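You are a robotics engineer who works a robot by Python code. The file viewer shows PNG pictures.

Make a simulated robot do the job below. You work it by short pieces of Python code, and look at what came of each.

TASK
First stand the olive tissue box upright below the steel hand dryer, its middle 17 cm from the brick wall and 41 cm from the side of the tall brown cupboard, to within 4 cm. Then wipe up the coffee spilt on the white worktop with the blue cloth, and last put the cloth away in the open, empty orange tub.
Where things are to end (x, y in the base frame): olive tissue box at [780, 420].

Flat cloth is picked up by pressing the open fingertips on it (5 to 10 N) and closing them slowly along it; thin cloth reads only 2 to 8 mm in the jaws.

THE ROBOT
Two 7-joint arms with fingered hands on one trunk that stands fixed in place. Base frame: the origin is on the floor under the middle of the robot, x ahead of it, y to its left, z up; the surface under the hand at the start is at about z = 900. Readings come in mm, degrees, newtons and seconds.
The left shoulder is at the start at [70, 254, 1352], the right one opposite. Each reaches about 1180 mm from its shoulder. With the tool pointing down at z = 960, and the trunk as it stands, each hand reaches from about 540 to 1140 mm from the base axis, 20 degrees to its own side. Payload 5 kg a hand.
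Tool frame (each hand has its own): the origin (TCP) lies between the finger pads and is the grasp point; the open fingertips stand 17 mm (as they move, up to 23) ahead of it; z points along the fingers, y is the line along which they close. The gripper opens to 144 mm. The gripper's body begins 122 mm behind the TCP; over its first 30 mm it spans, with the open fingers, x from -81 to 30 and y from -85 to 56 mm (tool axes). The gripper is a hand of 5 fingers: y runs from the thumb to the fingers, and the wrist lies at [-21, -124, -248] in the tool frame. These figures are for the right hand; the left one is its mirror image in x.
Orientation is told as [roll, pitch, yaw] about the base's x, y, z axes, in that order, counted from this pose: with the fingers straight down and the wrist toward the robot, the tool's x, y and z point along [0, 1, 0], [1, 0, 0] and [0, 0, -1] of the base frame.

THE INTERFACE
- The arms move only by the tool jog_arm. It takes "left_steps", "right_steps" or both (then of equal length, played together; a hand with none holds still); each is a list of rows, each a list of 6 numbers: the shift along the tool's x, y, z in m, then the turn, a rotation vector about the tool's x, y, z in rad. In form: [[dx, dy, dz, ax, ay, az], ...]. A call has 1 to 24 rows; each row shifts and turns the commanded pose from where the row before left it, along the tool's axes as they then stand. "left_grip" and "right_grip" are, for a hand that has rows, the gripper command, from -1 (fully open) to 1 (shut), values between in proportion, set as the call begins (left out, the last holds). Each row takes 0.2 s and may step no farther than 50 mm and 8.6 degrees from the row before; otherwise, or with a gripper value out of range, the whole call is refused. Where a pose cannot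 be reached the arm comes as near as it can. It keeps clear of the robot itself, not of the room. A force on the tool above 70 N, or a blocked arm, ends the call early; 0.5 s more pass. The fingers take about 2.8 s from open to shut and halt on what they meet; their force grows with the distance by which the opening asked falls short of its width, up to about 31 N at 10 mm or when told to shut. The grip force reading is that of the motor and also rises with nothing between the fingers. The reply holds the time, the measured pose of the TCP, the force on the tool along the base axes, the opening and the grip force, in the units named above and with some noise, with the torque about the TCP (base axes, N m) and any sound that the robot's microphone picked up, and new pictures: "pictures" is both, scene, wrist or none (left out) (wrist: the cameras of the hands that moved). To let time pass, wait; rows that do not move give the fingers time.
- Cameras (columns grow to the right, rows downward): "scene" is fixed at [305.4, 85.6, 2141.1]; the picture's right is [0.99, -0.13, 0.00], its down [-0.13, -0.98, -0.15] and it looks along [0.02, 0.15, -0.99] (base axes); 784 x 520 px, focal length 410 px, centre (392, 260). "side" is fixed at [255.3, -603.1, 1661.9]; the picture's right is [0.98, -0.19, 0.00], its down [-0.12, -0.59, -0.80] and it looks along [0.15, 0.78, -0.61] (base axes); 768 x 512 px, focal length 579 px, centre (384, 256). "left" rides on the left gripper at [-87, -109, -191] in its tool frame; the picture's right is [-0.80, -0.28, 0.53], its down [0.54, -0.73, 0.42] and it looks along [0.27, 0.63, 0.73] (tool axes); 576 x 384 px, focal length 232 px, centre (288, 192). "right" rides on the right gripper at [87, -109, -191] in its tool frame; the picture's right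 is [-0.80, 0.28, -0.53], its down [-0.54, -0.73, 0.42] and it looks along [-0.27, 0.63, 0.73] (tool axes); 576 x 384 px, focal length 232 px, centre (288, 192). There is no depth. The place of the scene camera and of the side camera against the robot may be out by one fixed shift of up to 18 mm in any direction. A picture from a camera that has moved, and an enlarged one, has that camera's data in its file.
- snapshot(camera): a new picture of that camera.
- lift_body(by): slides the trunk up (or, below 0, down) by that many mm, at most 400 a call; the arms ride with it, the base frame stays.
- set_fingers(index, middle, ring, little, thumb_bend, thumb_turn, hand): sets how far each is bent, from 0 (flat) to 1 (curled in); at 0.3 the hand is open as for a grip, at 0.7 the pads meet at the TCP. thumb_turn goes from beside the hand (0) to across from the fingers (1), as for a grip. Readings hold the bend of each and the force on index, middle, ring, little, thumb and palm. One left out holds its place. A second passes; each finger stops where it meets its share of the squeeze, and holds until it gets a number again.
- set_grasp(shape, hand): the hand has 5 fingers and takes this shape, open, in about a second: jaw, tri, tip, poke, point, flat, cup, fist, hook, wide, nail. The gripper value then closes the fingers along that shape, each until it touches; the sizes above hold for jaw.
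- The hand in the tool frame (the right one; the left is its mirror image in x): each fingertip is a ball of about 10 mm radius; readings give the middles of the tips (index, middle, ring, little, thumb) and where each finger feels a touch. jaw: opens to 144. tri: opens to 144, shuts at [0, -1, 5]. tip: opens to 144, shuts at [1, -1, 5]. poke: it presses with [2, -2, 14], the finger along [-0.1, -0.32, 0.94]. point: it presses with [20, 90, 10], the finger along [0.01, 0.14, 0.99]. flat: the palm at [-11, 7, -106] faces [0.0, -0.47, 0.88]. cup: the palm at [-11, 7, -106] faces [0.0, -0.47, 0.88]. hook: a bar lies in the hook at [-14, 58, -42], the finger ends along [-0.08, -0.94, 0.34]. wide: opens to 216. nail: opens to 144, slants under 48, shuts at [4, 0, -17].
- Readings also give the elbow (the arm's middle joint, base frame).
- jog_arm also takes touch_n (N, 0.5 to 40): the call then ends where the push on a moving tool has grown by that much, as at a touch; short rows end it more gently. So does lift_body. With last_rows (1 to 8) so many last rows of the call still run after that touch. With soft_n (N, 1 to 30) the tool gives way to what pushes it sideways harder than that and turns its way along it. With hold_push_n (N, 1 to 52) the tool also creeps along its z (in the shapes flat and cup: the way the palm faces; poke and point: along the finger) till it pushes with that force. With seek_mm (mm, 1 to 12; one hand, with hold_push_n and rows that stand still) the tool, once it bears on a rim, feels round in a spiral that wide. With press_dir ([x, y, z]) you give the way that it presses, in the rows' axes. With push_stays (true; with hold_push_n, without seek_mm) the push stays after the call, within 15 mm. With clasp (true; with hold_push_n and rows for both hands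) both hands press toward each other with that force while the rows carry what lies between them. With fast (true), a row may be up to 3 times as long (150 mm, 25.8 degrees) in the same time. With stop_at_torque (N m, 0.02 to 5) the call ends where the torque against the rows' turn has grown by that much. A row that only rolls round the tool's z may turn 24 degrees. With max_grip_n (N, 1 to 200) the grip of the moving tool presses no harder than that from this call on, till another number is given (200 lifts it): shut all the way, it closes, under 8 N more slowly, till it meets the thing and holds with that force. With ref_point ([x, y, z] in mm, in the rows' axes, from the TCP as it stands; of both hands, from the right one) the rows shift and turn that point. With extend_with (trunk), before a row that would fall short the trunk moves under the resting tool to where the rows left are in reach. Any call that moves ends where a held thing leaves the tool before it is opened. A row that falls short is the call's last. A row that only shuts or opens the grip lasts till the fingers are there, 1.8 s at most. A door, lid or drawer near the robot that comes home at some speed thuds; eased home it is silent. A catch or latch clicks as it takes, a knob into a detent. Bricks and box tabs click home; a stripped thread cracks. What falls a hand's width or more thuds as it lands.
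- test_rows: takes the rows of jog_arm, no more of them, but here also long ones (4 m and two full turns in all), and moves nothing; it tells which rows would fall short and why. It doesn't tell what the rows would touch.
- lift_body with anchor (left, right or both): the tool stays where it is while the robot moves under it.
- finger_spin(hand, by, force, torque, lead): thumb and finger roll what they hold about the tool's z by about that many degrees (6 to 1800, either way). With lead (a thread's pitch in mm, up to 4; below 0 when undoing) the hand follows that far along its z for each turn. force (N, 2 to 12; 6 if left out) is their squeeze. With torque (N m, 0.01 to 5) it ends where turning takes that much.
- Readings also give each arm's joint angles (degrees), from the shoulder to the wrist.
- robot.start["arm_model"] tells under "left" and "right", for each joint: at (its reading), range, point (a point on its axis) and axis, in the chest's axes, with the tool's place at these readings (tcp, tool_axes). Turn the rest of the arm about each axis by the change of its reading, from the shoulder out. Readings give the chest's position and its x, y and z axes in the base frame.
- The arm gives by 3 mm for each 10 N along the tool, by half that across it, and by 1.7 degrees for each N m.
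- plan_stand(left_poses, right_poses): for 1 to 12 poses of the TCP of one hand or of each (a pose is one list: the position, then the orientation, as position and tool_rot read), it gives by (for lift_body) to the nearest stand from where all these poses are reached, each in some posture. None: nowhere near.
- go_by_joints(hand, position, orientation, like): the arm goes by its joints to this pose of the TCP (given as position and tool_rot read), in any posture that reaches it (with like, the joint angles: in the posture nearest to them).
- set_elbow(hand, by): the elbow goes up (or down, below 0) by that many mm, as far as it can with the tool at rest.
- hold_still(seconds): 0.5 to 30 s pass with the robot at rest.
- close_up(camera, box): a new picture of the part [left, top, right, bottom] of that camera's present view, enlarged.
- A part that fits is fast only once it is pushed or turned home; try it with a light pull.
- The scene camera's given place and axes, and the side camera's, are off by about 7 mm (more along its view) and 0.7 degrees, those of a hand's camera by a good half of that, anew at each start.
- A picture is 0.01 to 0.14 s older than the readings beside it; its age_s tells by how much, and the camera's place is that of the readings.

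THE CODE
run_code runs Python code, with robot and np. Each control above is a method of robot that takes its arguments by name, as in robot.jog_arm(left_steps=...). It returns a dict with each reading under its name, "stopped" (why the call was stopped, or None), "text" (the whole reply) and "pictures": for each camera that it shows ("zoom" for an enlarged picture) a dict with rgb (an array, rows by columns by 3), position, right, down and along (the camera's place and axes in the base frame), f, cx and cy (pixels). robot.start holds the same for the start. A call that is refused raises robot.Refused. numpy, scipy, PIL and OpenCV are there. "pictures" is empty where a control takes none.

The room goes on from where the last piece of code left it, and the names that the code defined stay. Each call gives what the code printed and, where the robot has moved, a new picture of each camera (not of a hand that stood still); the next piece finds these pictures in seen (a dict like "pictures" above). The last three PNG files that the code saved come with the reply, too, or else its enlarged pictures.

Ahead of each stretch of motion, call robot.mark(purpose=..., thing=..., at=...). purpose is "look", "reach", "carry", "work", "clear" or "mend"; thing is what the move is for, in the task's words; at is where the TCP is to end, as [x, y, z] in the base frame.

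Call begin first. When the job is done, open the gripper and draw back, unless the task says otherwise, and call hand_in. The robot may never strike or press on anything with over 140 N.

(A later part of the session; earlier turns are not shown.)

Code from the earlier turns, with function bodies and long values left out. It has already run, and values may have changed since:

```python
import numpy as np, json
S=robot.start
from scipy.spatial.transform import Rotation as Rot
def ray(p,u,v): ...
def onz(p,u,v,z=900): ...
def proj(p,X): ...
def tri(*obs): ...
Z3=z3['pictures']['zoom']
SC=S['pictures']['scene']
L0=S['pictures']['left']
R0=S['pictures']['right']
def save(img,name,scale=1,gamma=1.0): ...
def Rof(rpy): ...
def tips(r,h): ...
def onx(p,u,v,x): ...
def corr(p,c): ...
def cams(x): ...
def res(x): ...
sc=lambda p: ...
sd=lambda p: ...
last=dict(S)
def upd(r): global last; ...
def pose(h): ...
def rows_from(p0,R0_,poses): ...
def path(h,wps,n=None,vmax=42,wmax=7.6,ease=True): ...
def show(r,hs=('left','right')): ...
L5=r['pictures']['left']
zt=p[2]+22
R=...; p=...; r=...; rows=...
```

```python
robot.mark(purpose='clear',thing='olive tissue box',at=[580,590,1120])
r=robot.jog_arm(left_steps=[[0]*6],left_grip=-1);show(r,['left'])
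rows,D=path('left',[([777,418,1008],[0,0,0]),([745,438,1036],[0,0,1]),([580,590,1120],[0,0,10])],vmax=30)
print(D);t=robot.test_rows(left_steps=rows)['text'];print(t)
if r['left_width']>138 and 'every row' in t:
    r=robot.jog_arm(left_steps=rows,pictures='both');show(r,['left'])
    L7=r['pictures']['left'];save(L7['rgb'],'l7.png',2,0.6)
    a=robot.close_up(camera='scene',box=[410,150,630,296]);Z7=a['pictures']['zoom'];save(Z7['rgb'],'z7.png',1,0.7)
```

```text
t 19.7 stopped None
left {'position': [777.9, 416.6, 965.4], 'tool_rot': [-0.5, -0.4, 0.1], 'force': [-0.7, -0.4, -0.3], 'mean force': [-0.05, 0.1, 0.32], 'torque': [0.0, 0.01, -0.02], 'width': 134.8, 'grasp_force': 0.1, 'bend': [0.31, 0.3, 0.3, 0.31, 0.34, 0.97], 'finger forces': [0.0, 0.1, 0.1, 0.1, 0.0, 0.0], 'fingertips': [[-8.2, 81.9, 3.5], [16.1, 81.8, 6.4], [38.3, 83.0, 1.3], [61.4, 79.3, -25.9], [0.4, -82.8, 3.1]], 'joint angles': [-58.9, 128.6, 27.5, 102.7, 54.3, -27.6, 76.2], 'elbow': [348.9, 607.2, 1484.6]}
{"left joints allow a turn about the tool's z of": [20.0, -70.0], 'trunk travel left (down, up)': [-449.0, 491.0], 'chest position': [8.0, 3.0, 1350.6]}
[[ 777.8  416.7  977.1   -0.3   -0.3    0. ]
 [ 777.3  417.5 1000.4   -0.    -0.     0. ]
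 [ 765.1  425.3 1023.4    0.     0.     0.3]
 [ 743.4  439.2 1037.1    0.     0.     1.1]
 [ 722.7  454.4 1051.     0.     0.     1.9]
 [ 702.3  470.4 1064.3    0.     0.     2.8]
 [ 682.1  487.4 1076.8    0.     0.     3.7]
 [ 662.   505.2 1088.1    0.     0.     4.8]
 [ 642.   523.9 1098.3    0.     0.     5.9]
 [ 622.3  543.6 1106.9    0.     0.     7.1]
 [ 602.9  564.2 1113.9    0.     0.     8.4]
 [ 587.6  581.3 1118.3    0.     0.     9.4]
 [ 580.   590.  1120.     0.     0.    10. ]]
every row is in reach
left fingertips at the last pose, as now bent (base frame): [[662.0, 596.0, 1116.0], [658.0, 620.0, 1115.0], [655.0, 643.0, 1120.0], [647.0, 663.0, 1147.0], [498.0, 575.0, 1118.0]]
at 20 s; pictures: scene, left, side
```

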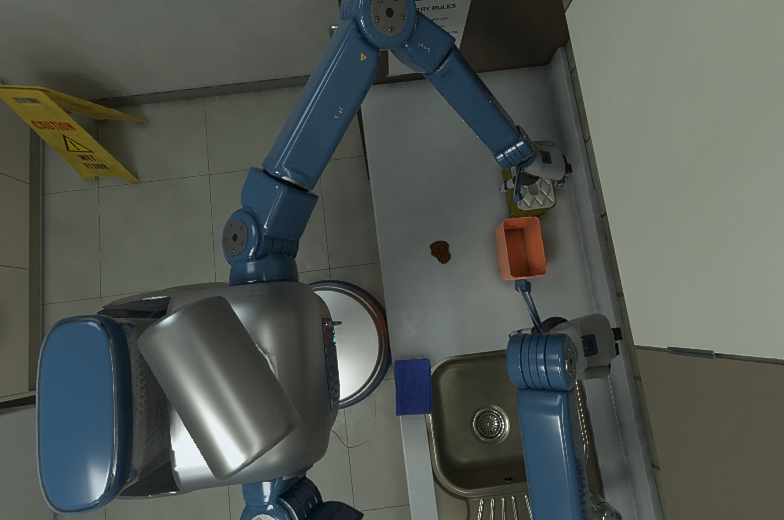

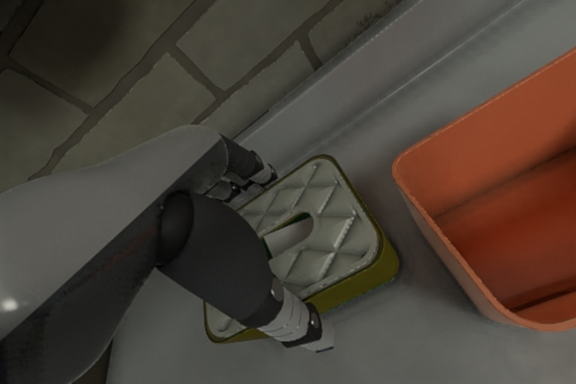

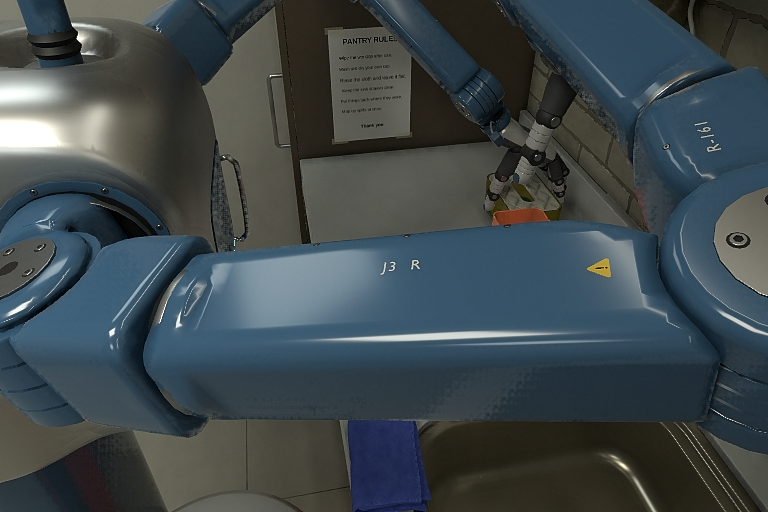

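```python
rows,D=path('left',[([777,417,1010],[0,0,0]),([745,438,1038],[0,0,1]),([580,590,1120],[0,0,10])],vmax=30)
r=robot.jog_arm(left_steps=rows,left_grip=-1,pictures='both');show(r,['left'])
L7=r['pictures']['left'];save(L7['rgb'],'l7.png',2,0.6)
a=robot.close_up(camera='scene',box=[410,150,630,296]);Z7=a['pictures']['zoom'];save(Z7['rgb'],'z7.png',1,0.7)
```

```text
t 25.5 stopped None
left {'position': [580.1, 589.0, 1121.0], 'tool_rot': [0.1, -0.2, 10.1], 'force': [-0.4, 0.8, -0.1], 'torque': [0.0, 0.05, -0.03], 'width': 134.9, 'grasp_force': 0.0, 'bend': [0.31, 0.3, 0.3, 0.31, 0.34, 0.97], 'finger forces': [0.0, 0.0, 0.0, 0.0, 0.1, 0.0], 'fingertips': [[-8.2, 81.9, 3.5], [16.1, 81.8, 6.4], [38.3, 83.0, 1.3], [61.4, 79.3, -25.9], [0.4, -82.8, 3.1]], 'joint angles': [9.6, 118.0, -27.3, 121.5, 75.2, -33.1, 50.7], 'elbow': [65.9, 676.6, 1561.1]}
{"left joints allow a turn about the tool's z of": [10.0, -160.0], 'trunk travel left (down, up)': [-449.0, 491.0], 'chest position': [5.5, 3.2, 1351.2]}
at 27 s; pictures: scene, left, side, l7.png, z7.png
```

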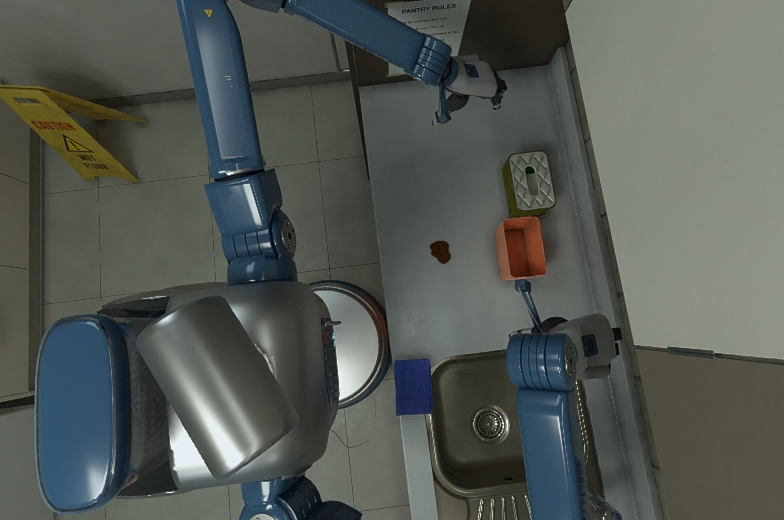

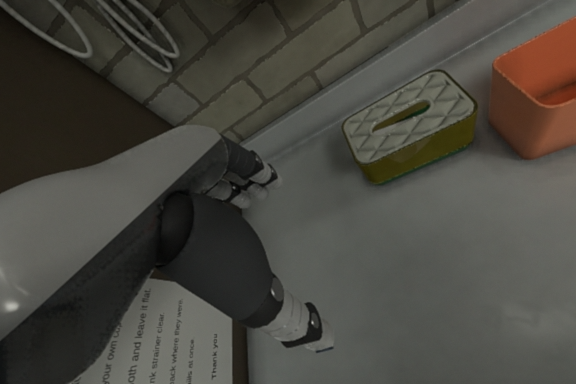

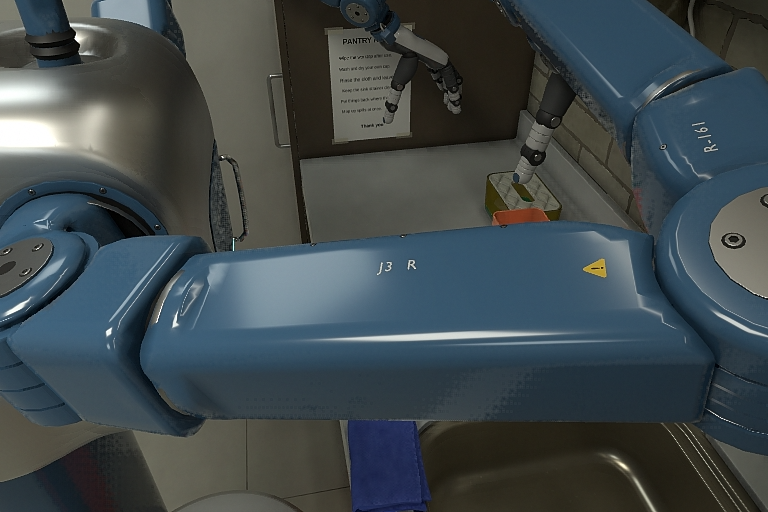

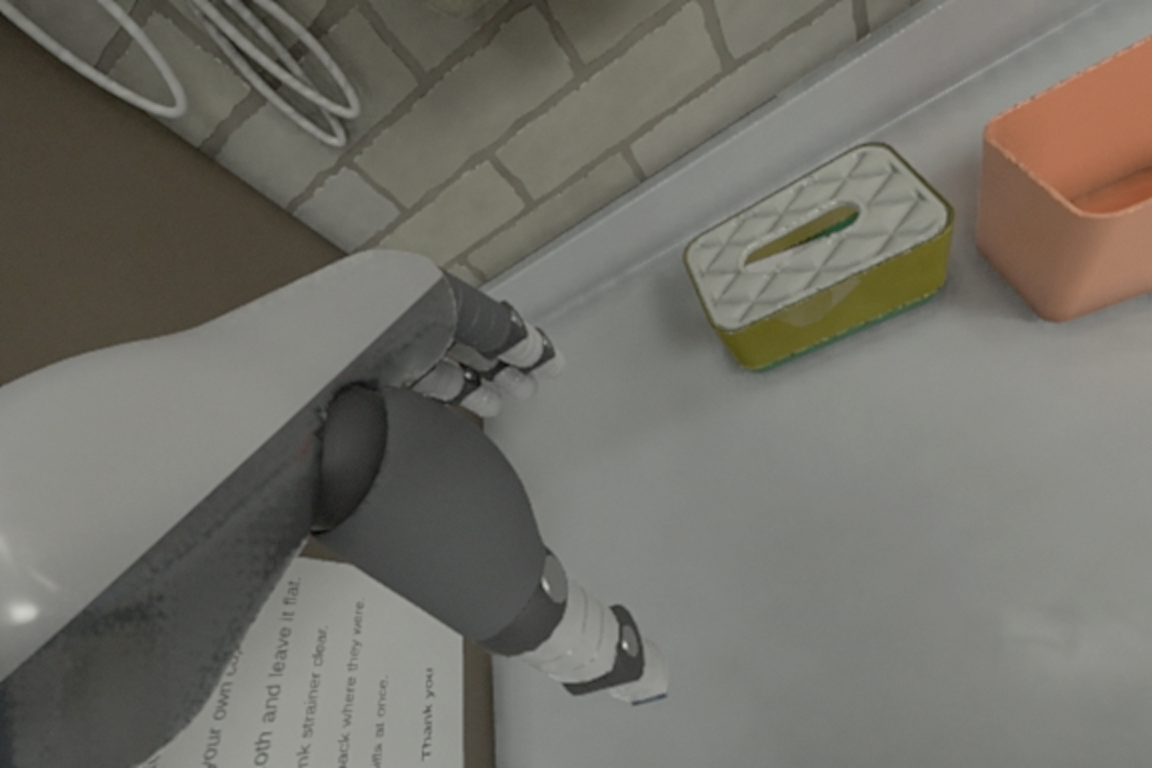

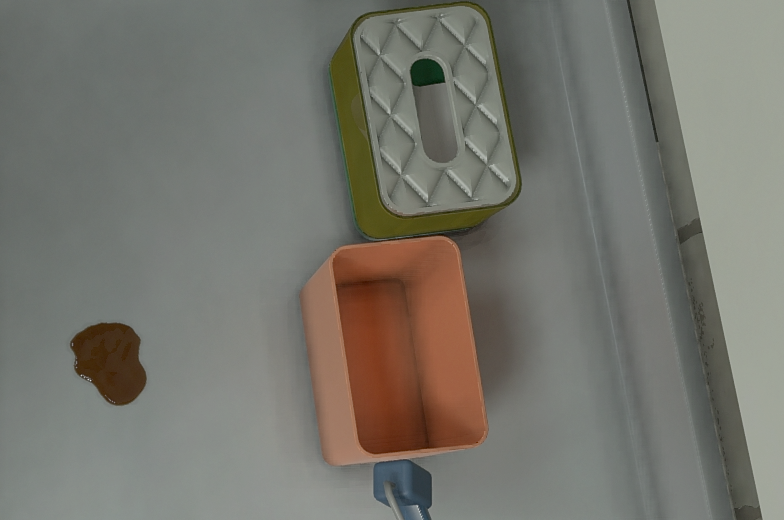

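```python
a=tri((L7,744/2,266/2),(sc(Z7),426,57));b=tri((L7,860/2,207/2),(sc(Z7),444,164));print(a,b,(a[0]+b[0])/2)
print('L7 only',(onz(L7,744/2,266/2,986)+onz(L7,860/2,207/2,986))/2)
rows,D=path('right',[([470,-80,1130],[0,0,55]),([350,-124,985],[0,0,84])])
print(len(rows));print(robot.test_rows(right_steps=rows)['text'])
p,R=pose('right')
seq=[(d[:3],Rof(d[3:])) for d in D[1::2]]+[(D[-1][:3],Rof(D[-1][3:]))]+[(np.array(q,float),Rof([0,0,y])) for q,y in [([350,-124,920],84),([360,-100,1020],84),([490,150,1000],84),([490,190,920],84),([490,340,920],84),([490,260,1120],60),([712,228,1130],0),([712,228,1000],0)]]
print(robot.test_rows(right_steps=rows_from(p,R,seq))['text'])
```

```text
(array([779. , 471.2, 981.3]), [1.0, 1.0]) (array([776.8, 377.9, 982.6]), [0.7, 0.7]) [777.9 424.5 981.9]
L7 only [775.1 425.7 986. ]
14
right hand would fall short: row 9, 10, 11, 12, 13, 14 (row 9: joint 4 at its end (1 is at the shoulder); short by 12.0 mm and 2.0 degrees; the last pose is in reach with the trunk moved by 100.0 mm; with extend_with the robot looks for a place from which the rows are in reach)
right fingertips at the last pose, as now bent (base frame): [[348.0, -43.0, 981.0], [373.0, -44.0, 980.0], [396.0, -46.0, 986.0], [418.0, -51.0, 1012.0], [340.0, -207.0, 983.0]]
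right hand would fall short: row 5, 6, 7, 8, 9, 10, 11 (row 5: joint 4 at its end (1 is at the shoulder); short by 52.0 mm and 9.0 degrees; another posture of the arm reaches the last pose; with extend_with the robot looks for a place from which the rows are in reach)
right fingertips at the last pose, as now bent (base frame): [[793.0, 236.0, 997.0], [793.0, 211.0, 996.0], [794.0, 188.0, 1002.0], [791.0, 166.0, 1028.0], [629.0, 227.0, 999.0]]
at 30 s; pictures: scene, side
```

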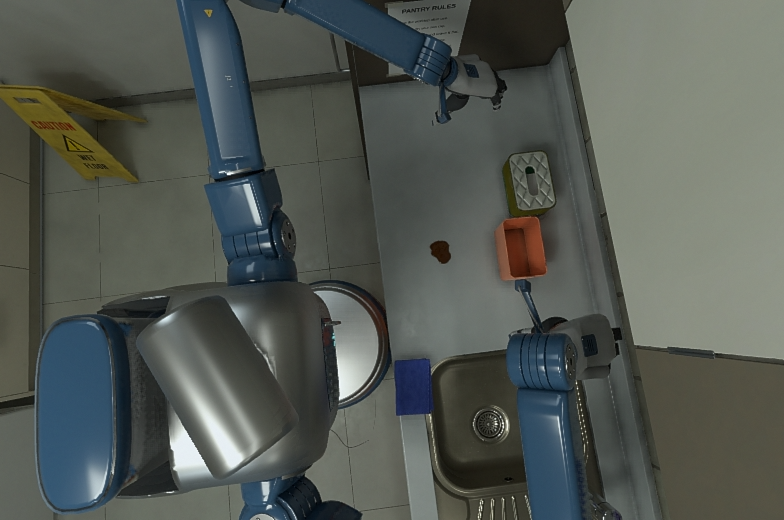

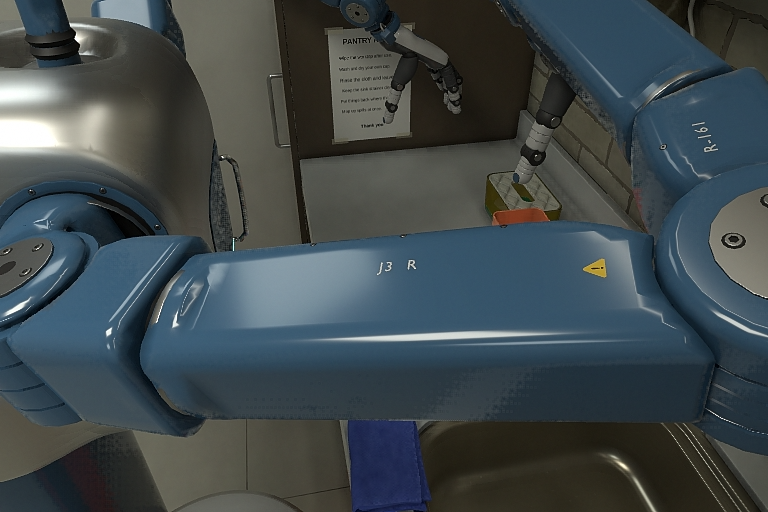

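```python
for ps in ([[350,-124,920,0,0,84]],[[350,-124,985,0,0,84]],[[360,-110,1030,0,0,84]],[[420,-100,1080,0,0,70]],[[350,-124,985,0,0,84],[490,190,920,0,0,84],[490,350,920,0,0,84],[712,228,1130,0,0,0],[712,228,980,0,0,0]]):
    print(ps,robot.plan_stand(right_poses=ps)['text'])
AM=S['arm_model']
def fk(h,q,chest):
    m=AM[h];T=np.eye(4);pts=[]
    for i in range(7):
        a=np.array(m['axis'][i]);a=a/np.linalg.norm(a);p=np.array(m['point'][i])
        pts.append((T@np.r_[p,1])[:3]+chest)
        R=Rot.from_rotvec(a*np.radians(q[i]-m['at'][i])).as_matrix();M=np.eye(4);M[:3,:3]=R;M[:3,3]=p-R@p;T=T@M
    return (T@np.r_[m['tcp'],1])[:3]+chest,T[:3,:3]@np.array(m['tool_axes']).T,np.array(pts)
q=list(last['right_joint angles']);q[3]=144
p,R,pts=fk('right',q,np.array(last['chest position']));print('min shoulder-wrist',np.linalg.norm(pts[5]-pts[1]))
p,R,pts=fk('right',last['right_joint angles'],np.array(last['chest position']));print(p,R.T@(pts[5]-p),pts)
for z in (1460,1550,1650):print('cabinet edge',onz(sc(SC),635,345,z),onz(sc(SC),566,12,z))
```

```text
[[350, -124, 920, 0, 0, 84]] by: 100.0
[[350, -124, 985, 0, 0, 84]] by: 100.0
[[360, -110, 1030, 0, 0, 84]] by: 200.0
[[420, -100, 1080, 0, 0, 70]] by: 100.0
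[[350, -124, 985, 0, 0, 84], [490, 190, 920, 0, 0, 84], [490, 350, 920, 0, 0, 84], [712, 228, 1130, 0, 0, 0], [712, 228, 980, 0, 0, 0]] by: 100.0
min shoulder-wrist 346.7663828659733
[ 639.5    4.  1292.5] [ -21.3 -124.3 -248.3] [[  68.7 -171.4 1351.6]
 [  68.7 -253.5 1351.4]
 [ 188.1 -319.9 1383.6]
 [ 481.2 -444.2 1468.4]
 [ 514.2 -308.8 1499. ]
 [ 513.5  -18.  1539.9]
 [ 546.9  -17.8 1496.1]]
cabinet edge [ 703.6  -15.6 1460. ] [ 705.7  592.2 1460. ]
cabinet edge [ 652.1   -3.4 1550. ] [ 653.9  524.2 1550. ]
cabinet edge [ 594.9   10.1 1650. ] [ 596.3  448.6 1650. ]
at 34 s; pictures: scene, side
```

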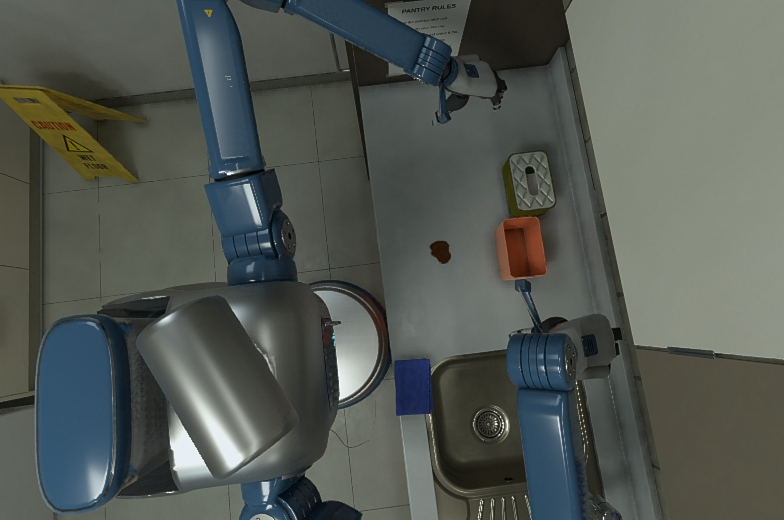

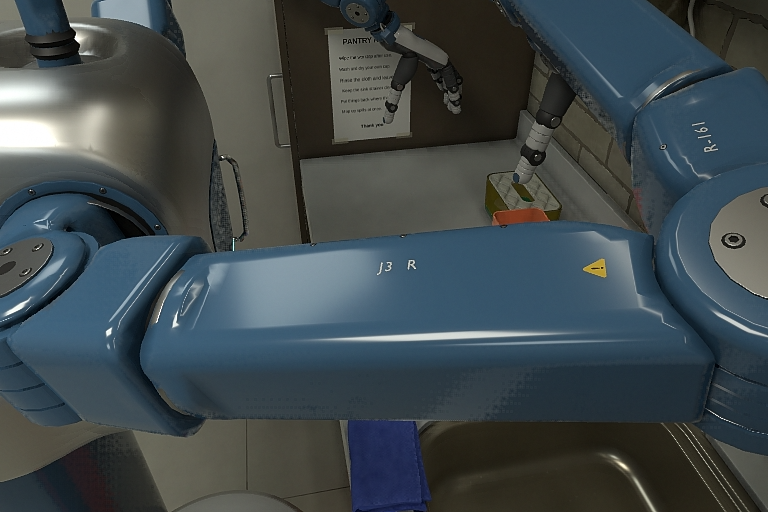

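```python
robot.mark(purpose='reach',thing='blue cloth',at=[349,-124,925])
r=robot.lift_body(by=170,anchor='both');show(r)
rows,D=path('right',[([480,-80,1120],[0,0,52]),([352,-124,985],[0,0,84])])
t=robot.test_rows(right_steps=rows)['text'];print(len(rows),t)
if r['stopped'] is None and 'every row' in t:
    r=robot.jog_arm(right_steps=rows,right_grip=-0.05,pictures='both');show(r,['right'])
    R1=r['pictures']['right'];save(R1['rgb'],'r1.png',2,0.6)
```

```text
t 38.1 stopped None
left {'position': [580.3, 588.9, 1118.4], 'tool_rot': [0.2, 0.0, 10.2], 'force': [-0.2, 0.6, -0.3], 'torque': [-0.02, -0.02, 0.03], 'width': 134.9, 'grasp_force': 0.0, 'bend': [0.31, 0.3, 0.3, 0.31, 0.34, 0.97], 'finger forces': [0.0, 0.0, 0.0, 0.0, 0.0, 0.1], 'fingertips': [[-8.2, 81.9, 3.5], [16.1, 81.8, 6.4], [38.3, 83.0, 1.3], [61.4, 79.3, -25.9], [0.4, -82.8, 3.1]], 'joint angles': [4.2, 99.8, -32.5, 118.2, 46.9, -35.5, 63.0], 'elbow': [97.7, 719.8, 1586.1]}
right {'position': [645.9, 6.4, 1285.0], 'tool_rot': [-0.1, 0.1, 0.1], 'force': [0.2, -0.7, -0.3], 'torque': [0.03, 0.02, 0.01], 'width': 143.8, 'grasp_force': 0.2, 'bend': [0.3, 0.3, 0.3, 0.3, 0.3, 0.97], 'finger forces': [0.0, 0.0, 0.1, 0.0, 0.1, 0.1], 'fingertips': [[9.3, 81.2, 5.3], [-16.2, 81.9, 6.0], [-38.8, 82.8, -0.3], [-61.0, 79.4, -26.0], [0.0, -82.7, 3.3]], 'joint angles': [93.3, 29.1, -91.6, 121.2, -124.7, 90.1, -87.5], 'elbow': [492.6, -452.1, 1543.7]}
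{'trunk travel left (down, up)': [-619.0, 321.0], 'chest position': [7.0, 3.5, 1521.7]}
13 every row is in reach
right fingertips at the last pose, as now bent (base frame): [[351.0, -43.0, 981.0], [376.0, -45.0, 980.0], [399.0, -46.0, 986.0], [420.0, -52.0, 1012.0], [342.0, -207.0, 983.0]]
t 42.8 stopped None
right {'position': [349.8, -124.6, 990.5], 'tool_rot': [0.0, 0.0, 83.7], 'force': [0.2, -0.2, -0.6], 'torque': [-0.01, 0.01, -0.01], 'width': 74.6, 'grasp_force': 0.0, 'bend': [0.49, 0.49, 0.49, 0.49, 0.49, 1.0], 'finger forces': [0.0, 0.0, 0.1, 0.0, 0.0, 0.0], 'fingertips': [[7.7, 47.4, 5.9], [-16.1, 47.3, 5.9], [-38.7, 47.9, -0.2], [-60.2, 51.5, -17.1], [-0.3, -49.0, 3.6]], 'joint angles': [77.2, 57.8, -126.6, 136.4, -141.4, 28.6, -166.5], 'elbow': [333.8, -635.7, 1443.4]}
{"right joints allow a turn about the tool's z of": [20.0, -10.0], 'trunk travel left (down, up)': [-619.0, 321.0], 'chest position': [6.7, 2.2, 1522.1]}
at 44 s; pictures: scene, right, side, r1.png
```

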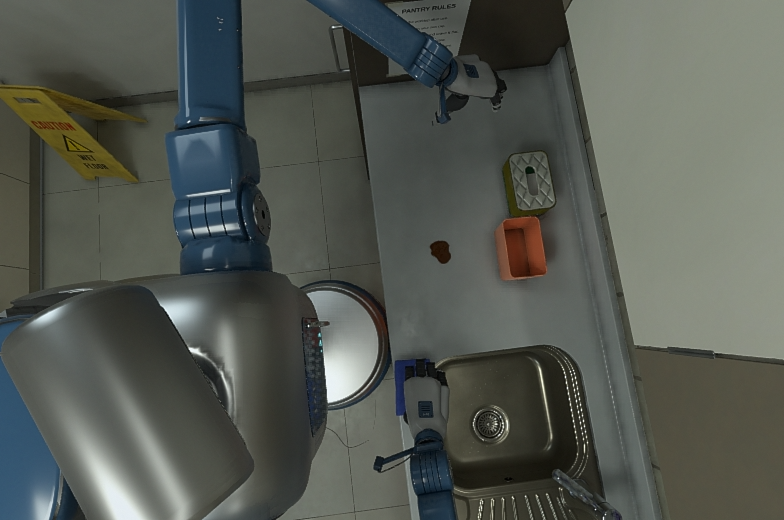

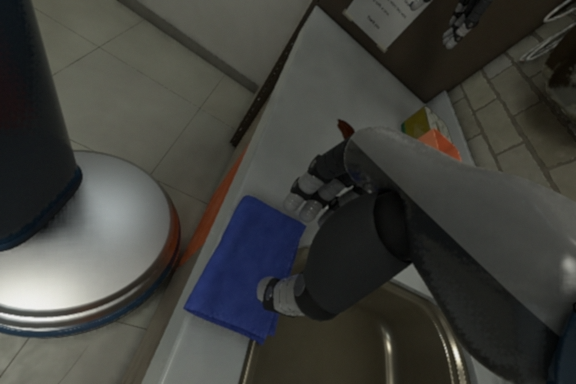

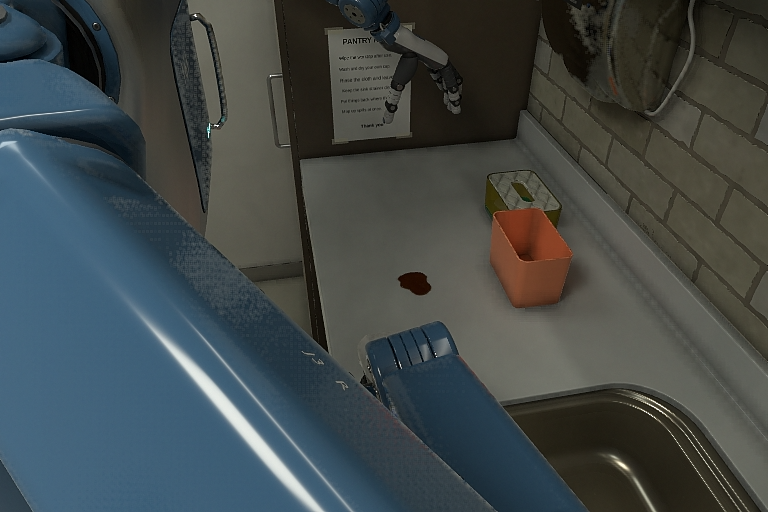

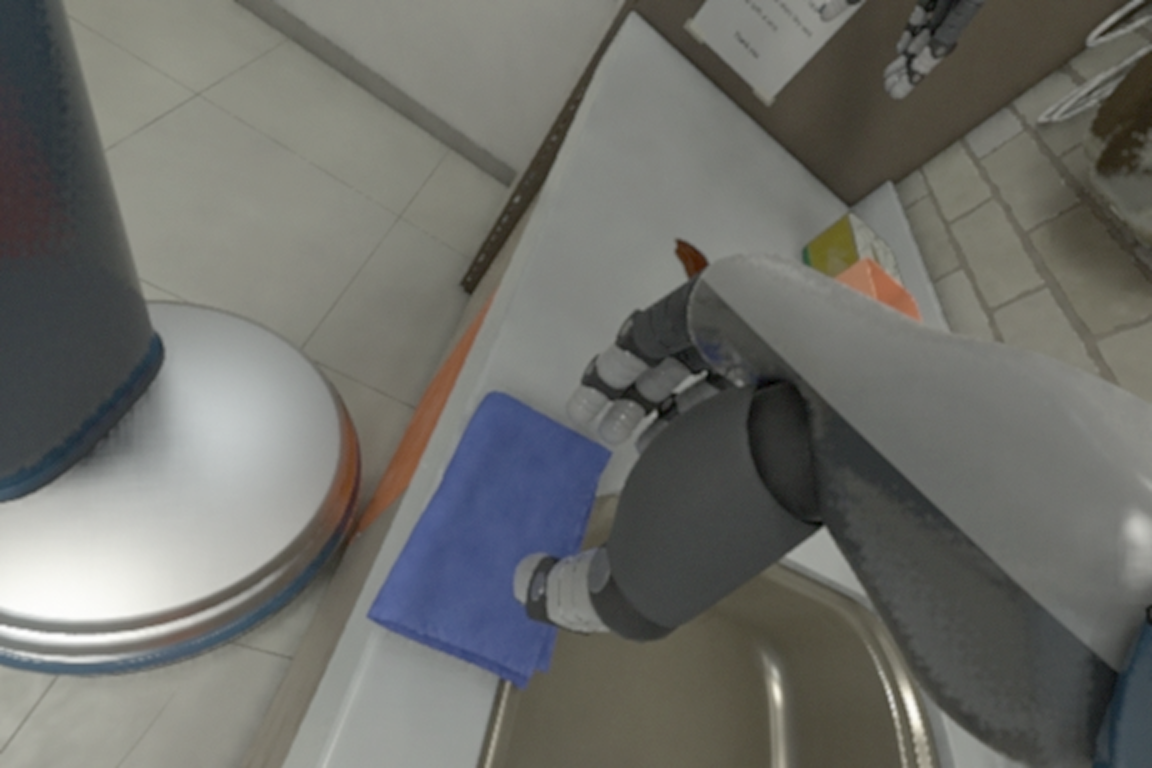

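```python
for n,(u,v),(a,b) in [('FL',(492,391),(235,132)),('FR',(611,453),(416,126)),('NRlow',(549,671),(438,390)),('NL',(368,614),(242,418))]:
    print(n,tri((R1,u/2,v/2),(sc(Z3),a,b)),onz(R1,u/2,v/2,908))
for u,v in [(340,660),(400,530),(500,680),(482,760),(600,497)]:print(onz(R1,u/2,v/2,900))
a=robot.close_up(camera='right',box=[150,180,390,360]);ZR=a['pictures']['zoom'];save(ZR['rgb'],'zr.png',1.6,0.6)
a=robot.close_up(camera='side',box=[380,190,600,330]);Z8=a['pictures']['zoom'];save(Z8['rgb'],'z8.png',1,0.7)
rows,D=path('right',[([347,-124,915],[0,0,84])]);print(robot.test_rows(right_steps=rows)['text'])
```

```text
FL (array([312.2, -43.9, 905.1]), [3.1, 3.1]) [314.6 -46.6 908. ]
FR (array([411.9, -52.7, 917.5]), [1.8, 1.8]) [419.4 -47.4 908. ]
NRlow (array([ 403.8, -197.3,  906. ]), [1.1, 1.1]) [ 403.4 -198.4  908. ]
NL (array([ 294.5, -196.8,  910.9]), [1.6, 1.6]) [ 296.4 -197.3  908. ]
[ 294.1 -218.1  900. ]
[ 295.6 -152.8  900. ]
[ 378.5 -208.4  900. ]
[ 379.7 -243.4  900. ]
[421.4 -81.3 900. ]
every row is in reach
right fingertips at the last pose, as now bent (base frame): [[345.0, -76.0, 905.0], [369.0, -78.0, 905.0], [392.0, -80.0, 911.0], [413.0, -79.0, 928.0], [343.0, -173.0, 907.0]]
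at 48 s; pictures: scene, side, zr.png, z8.png
```

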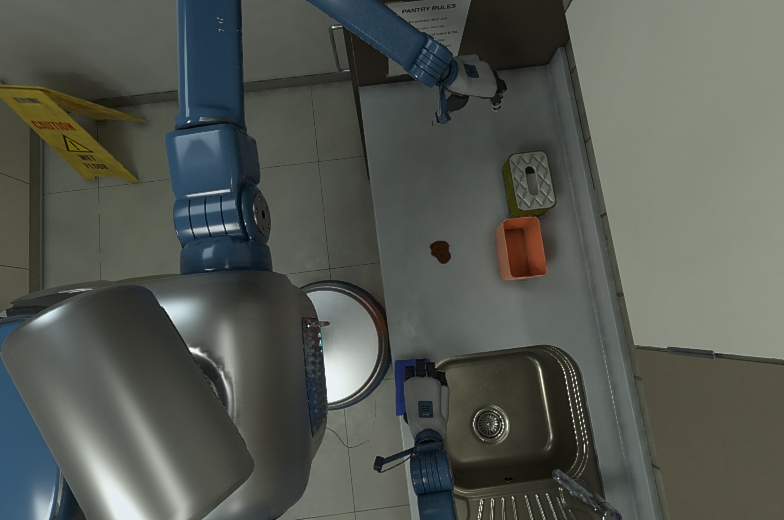

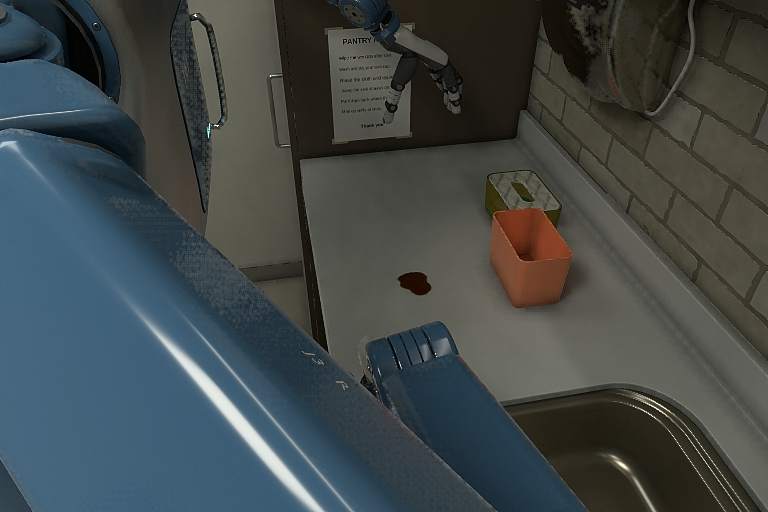

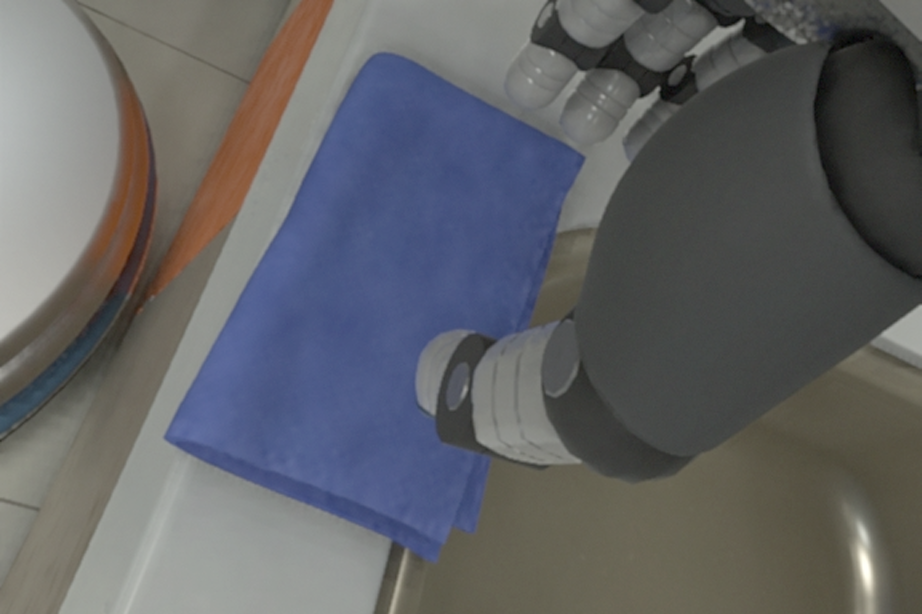

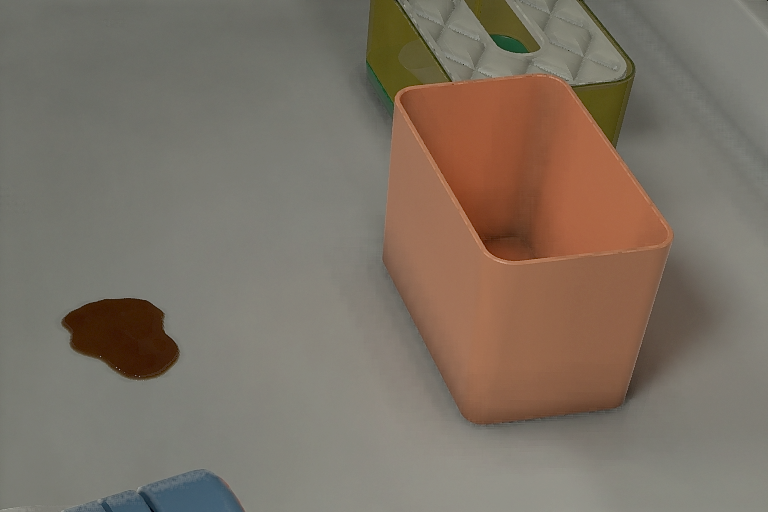

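```python
R=Rof([0,0,84])
def wrows(R,ds): return [[float(x) for x in list(R.T@np.array(d,float)/1000)+[0,0,0]] for d in ds]
r=robot.jog_arm(right_steps=wrows(R,[[-1,0,-12],[-1.5,0.5,-20],[-0.5,0,-13]]));show(r,['right'])
r=robot.jog_arm(right_steps=wrows(R,[[0,0,-4]]*8),touch_n=5,pictures='wrist');show(r,['right'])
R2=r['pictures']['right'];save(R2['rgb'],'r2.png',2,0.6)
```

```text
t 50.6 stopped None
right {'position': [348.5, -125.0, 942.9], 'tool_rot': [0.1, 0.0, 83.7], 'force': [-0.5, 0.4, -0.7], 'torque': [-0.02, 0.01, 0.0], 'width': 74.6, 'grasp_force': 0.0, 'bend': [0.49, 0.49, 0.49, 0.49, 0.49, 1.0], 'finger forces': [0.0, 0.1, 0.0, 0.0, 0.1, 0.1], 'fingertips': [[7.7, 47.4, 5.9], [-16.1, 47.3, 5.9], [-38.7, 47.9, -0.2], [-60.2, 51.5, -17.1], [-0.3, -49.0, 3.6]], 'joint angles': [72.0, 55.8, -126.4, 131.7, -146.9, 26.2, -164.4], 'elbow': [337.8, -626.3, 1415.8]}
{"right joints allow a turn about the tool's z of": [20.0, -10.0], 'trunk travel left (down, up)': [-619.0, 321.0], 'chest position': [6.2, 2.3, 1521.6]}
t 52.7 stopped stopped in row 6 (right hand): the force on the tool changed by as much as was asked; the commanded pose now lies on the row's line, as far along as the tool got
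right {'position': [348.2, -123.5, 925.8], 'tool_rot': [0.1, -0.1, 83.7], 'force': [0.8, -0.9, 3.2], 'torque': [0.06, 0.0, -0.02], 'width': 75.3, 'grasp_force': 0.1, 'bend': [0.49, 0.49, 0.49, 0.49, 0.49, 1.0], 'finger forces': [0.1, 0.0, 0.1, 0.0, 0.0, 0.1], 'fingertips': [[7.7, 47.4, 5.9], [-15.6, 48.1, 5.2], [-38.7, 47.9, -0.2], [-60.2, 51.5, -17.1], [-0.3, -49.0, 3.6]], 'joint angles': [69.6, 55.0, -125.6, 129.7, -148.4, 25.5, -164.1], 'elbow': [334.4, -620.5, 1401.2]}
{"right joints allow a turn about the tool's z of": [20.0, -10.0], 'trunk travel left (down, up)': [-619.0, 321.0], 'chest position': [6.1, 2.3, 1521.6], 'stopped in row 6 (right hand)': "the force on the tool changed by as much as was asked; the commanded pose now lies on the row's line, as far along as the tool got"}
at 53 s; pictures: scene, right, side, r2.png
```

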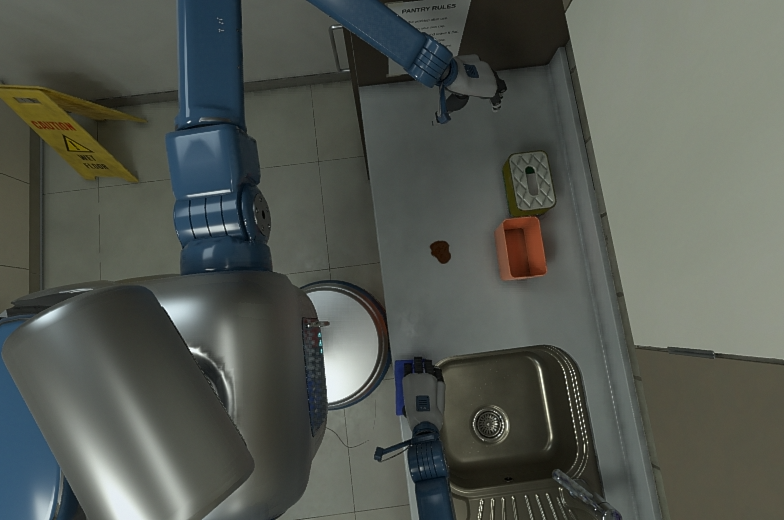

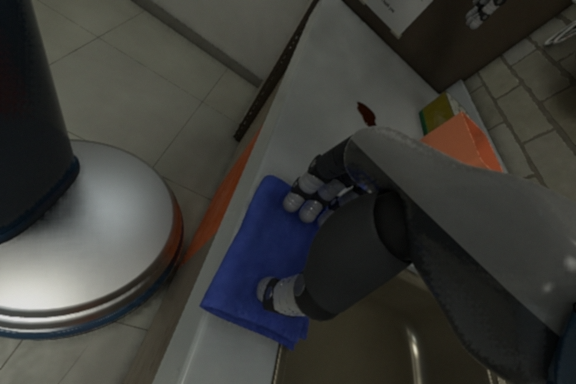

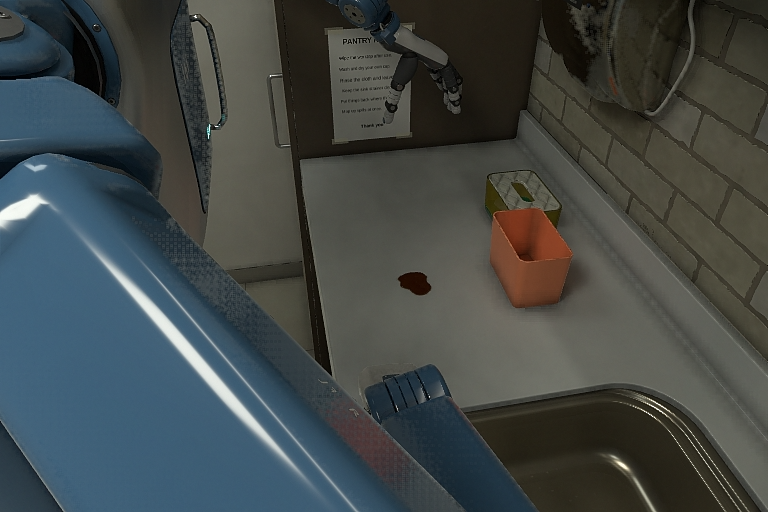

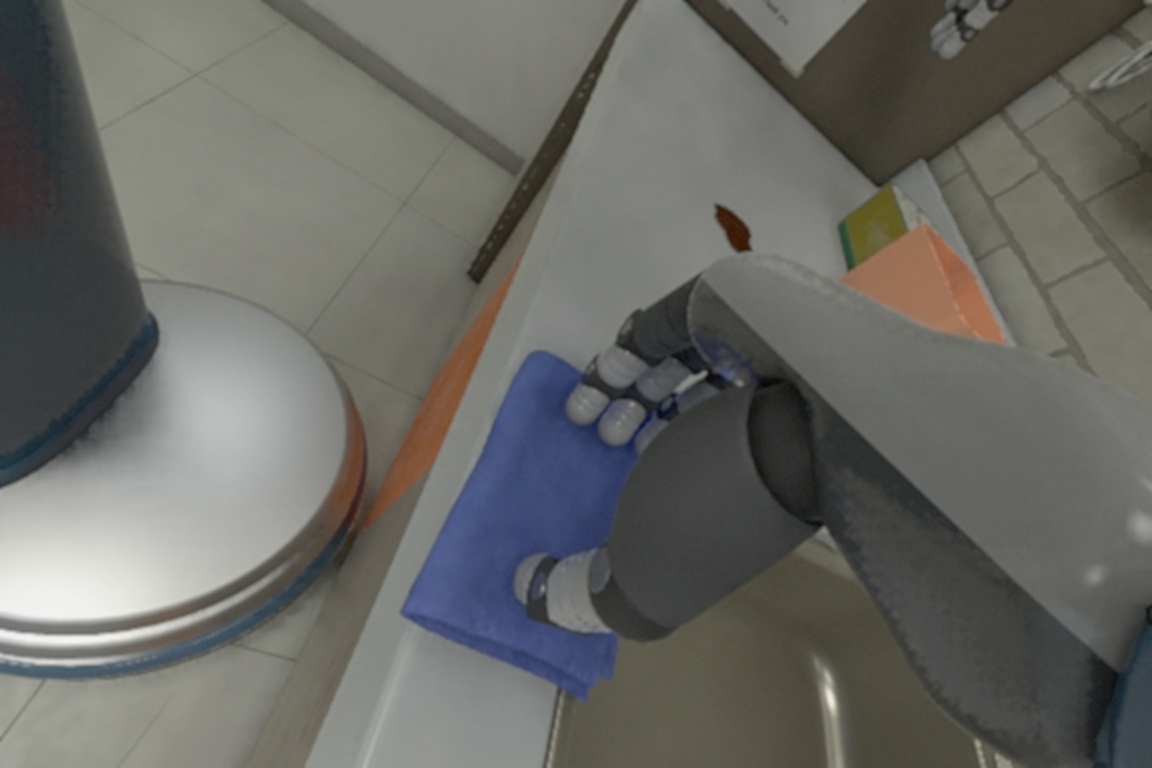

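```python
r=robot.jog_arm(right_steps=[[0]*6]*4,hold_push_n=8);show(r,['right'])
r=robot.jog_arm(right_steps=[[0]*6]*14,right_grip=1,hold_push_n=8,max_grip_n=7.5,pictures='wrist');show(r,['right'])
R3=r['pictures']['right'];save(R3['rgb'],'r3.png',2,0.6)
```

```text
t 56.6 stopped None
right {'position': [347.8, -123.6, 924.2], 'tool_rot': [-0.1, -0.2, 83.6], 'force': [1.7, -0.1, 6.2], 'mean force': [0.59, 0.09, 5.93], 'torque': [0.07, -0.04, -0.02], 'width': 75.9, 'grasp_force': 0.0, 'bend': [0.49, 0.49, 0.49, 0.49, 0.48, 1.0], 'finger forces': [0.0, 0.1, 0.0, 0.0, 0.0, 0.1], 'fingertips': [[8.6, 47.4, 6.3], [-15.6, 48.1, 5.2], [-38.7, 47.9, -0.2], [-60.2, 51.5, -17.1], [-0.3, -49.0, 3.6]], 'joint angles': [69.3, 55.1, -125.4, 129.6, -148.7, 25.3, -164.1], 'elbow': [336.2, -620.6, 1397.6]}
{"right joints allow a turn about the tool's z of": [20.0, -10.0], 'trunk travel left (down, up)': [-619.0, 321.0], 'chest position': [5.8, 2.5, 1521.6]}
t 60.3 stopped None
right {'position': [348.8, -122.7, 924.9], 'tool_rot': [0.0, -0.3, 83.7], 'force': [-0.5, 2.2, 8.3], 'mean force': [0.12, 0.59, 8.18], 'torque': [0.0, 0.0, 0.04], 'width': 10.5, 'grasp_force': 6.5, 'bend': [0.67, 0.69, 0.71, 0.71, 0.62, 1.0], 'finger forces': [0.0, 0.1, 0.1, 0.0, 0.0, 0.0], 'fingertips': [[8.2, 13.8, 6.3], [-16.1, 9.8, 6.3], [-39.9, 3.9, 0.5], [-61.3, 6.4, -16.3], [0.1, -27.8, 5.0]], 'joint angles': [69.5, 54.9, -125.6, 129.6, -148.4, 25.2, -164.3], 'elbow': [338.6, -619.0, 1400.5]}
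{"right joints allow a turn about the tool's z of": [20.0, -10.0], 'trunk travel left (down, up)': [-619.0, 321.0], 'chest position': [5.4, 2.2, 1520.9]}
at 61 s; pictures: scene, right, side, r3.png
```

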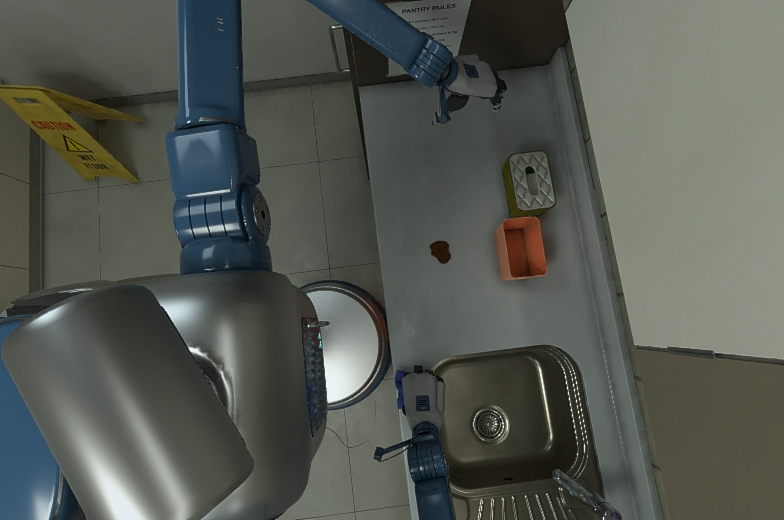

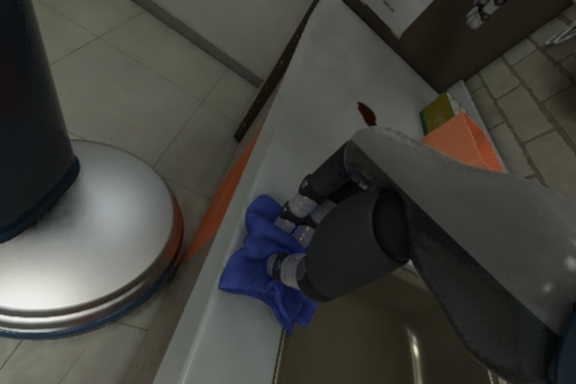

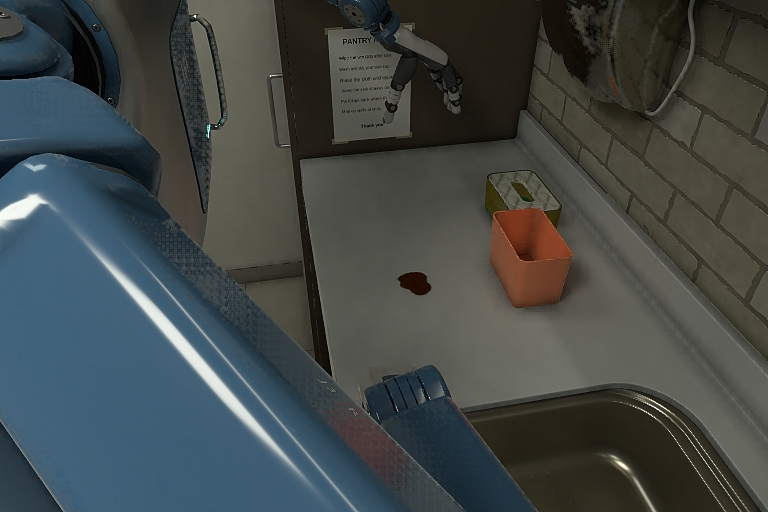

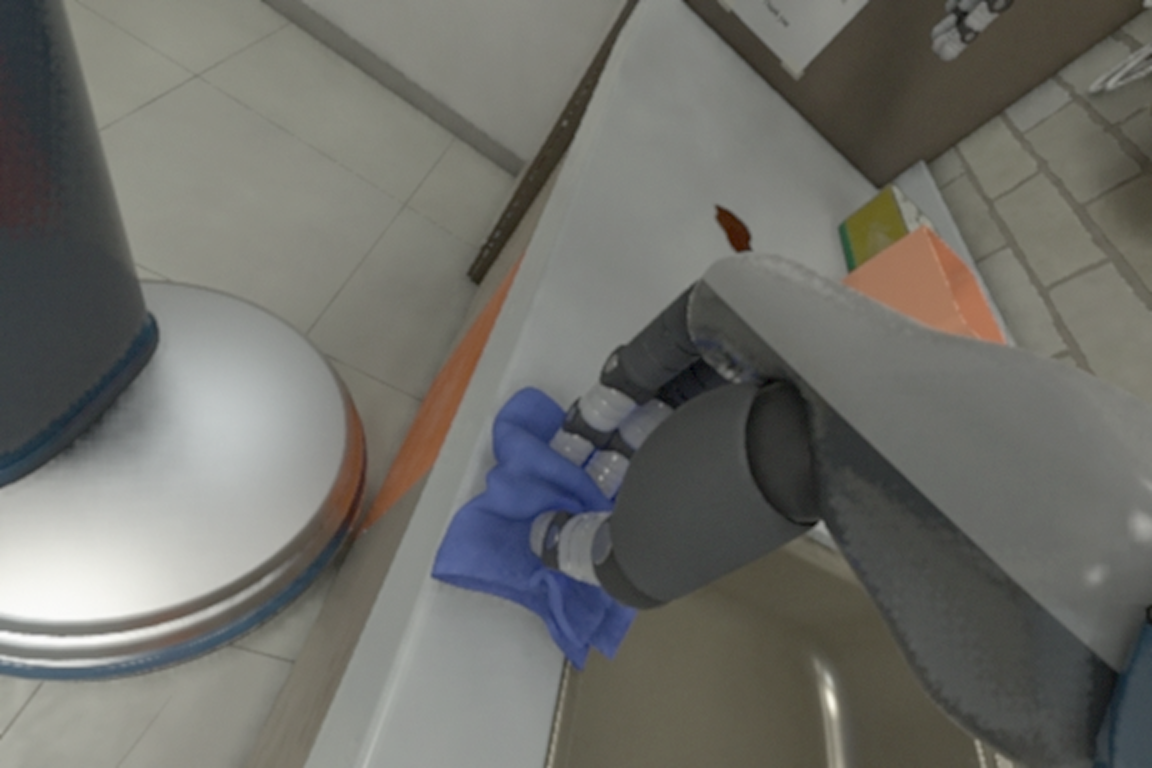

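```python
r=robot.jog_arm(right_steps=[[0]*6]*5,right_grip=1,hold_push_n=6,max_grip_n=200);show(r,['right'])
robot.mark(purpose='carry',thing='blue cloth',at=[490,170,930])
r=robot.jog_arm(right_steps=wrows(R,[[0,0,6],[0,2,12],[2,6,18],[4,12,20],[4,12,14]]),pictures='wrist');show(r,['right'])
R4=r['pictures']['right'];save(R4['rgb'],'r4.png',2,0.6)
a=robot.close_up(camera='scene',box=[360,320,490,430]);save(a['pictures']['zoom']['rgb'],'z9.png',1,0.7)
```

```text
t 64.4 stopped None
right {'position': [346.5, -123.3, 926.2], 'tool_rot': [0.1, -0.2, 83.6], 'force': [-1.9, 0.5, 8.9], 'mean force': [-0.72, 0.6, 7.58], 'torque': [0.02, 0.0, 0.0], 'width': 0.0, 'grasp_force': 30.7, 'bend': [0.69, 0.7, 0.71, 0.71, 0.66, 1.0], 'finger forces': [0.0, 0.0, 0.0, 0.0, 0.0, 0.0], 'fingertips': [[8.7, 6.7, 7.5], [-16.2, 7.5, 8.0], [-39.1, 2.5, 1.5], [-59.8, 5.7, -16.4], [-3.2, -21.4, 4.4]], 'joint angles': [69.7, 55.1, -125.6, 129.8, -148.2, 25.3, -164.3], 'elbow': [334.6, -621.8, 1400.4]}
{"right joints allow a turn about the tool's z of": [20.0, -10.0], 'trunk travel left (down, up)': [-619.0, 321.0], 'chest position': [5.0, 2.0, 1521.0]}
t 66.4 stopped None
right {'position': [359.4, -91.2, 995.0], 'tool_rot': [0.2, 0.0, 83.6], 'force': [-0.2, 0.5, -0.3], 'torque': [0.06, -0.03, 0.04], 'width': 0.0, 'grasp_force': 31.0, 'bend': [0.68, 0.7, 0.71, 0.71, 0.67, 1.0], 'finger forces': [0.0, 0.0, 0.0, 0.1, 0.1, 0.1], 'fingertips': [[9.8, 6.2, 7.6], [-17.3, 7.9, 8.4], [-39.1, 2.5, 1.5], [-59.8, 5.7, -16.4], [-3.0, -19.5, 4.6]], 'joint angles': [75.9, 53.2, -123.3, 135.8, -142.1, 31.4, -162.3], 'elbow': [360.3, -611.5, 1428.5]}
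{"right joints allow a turn about the tool's z of": [30.0, -20.0], 'trunk travel left (down, up)': [-619.0, 321.0], 'chest position': [6.1, 2.3, 1520.2]}
at 68 s; pictures: scene, right, side, r4.png, z9.png
```

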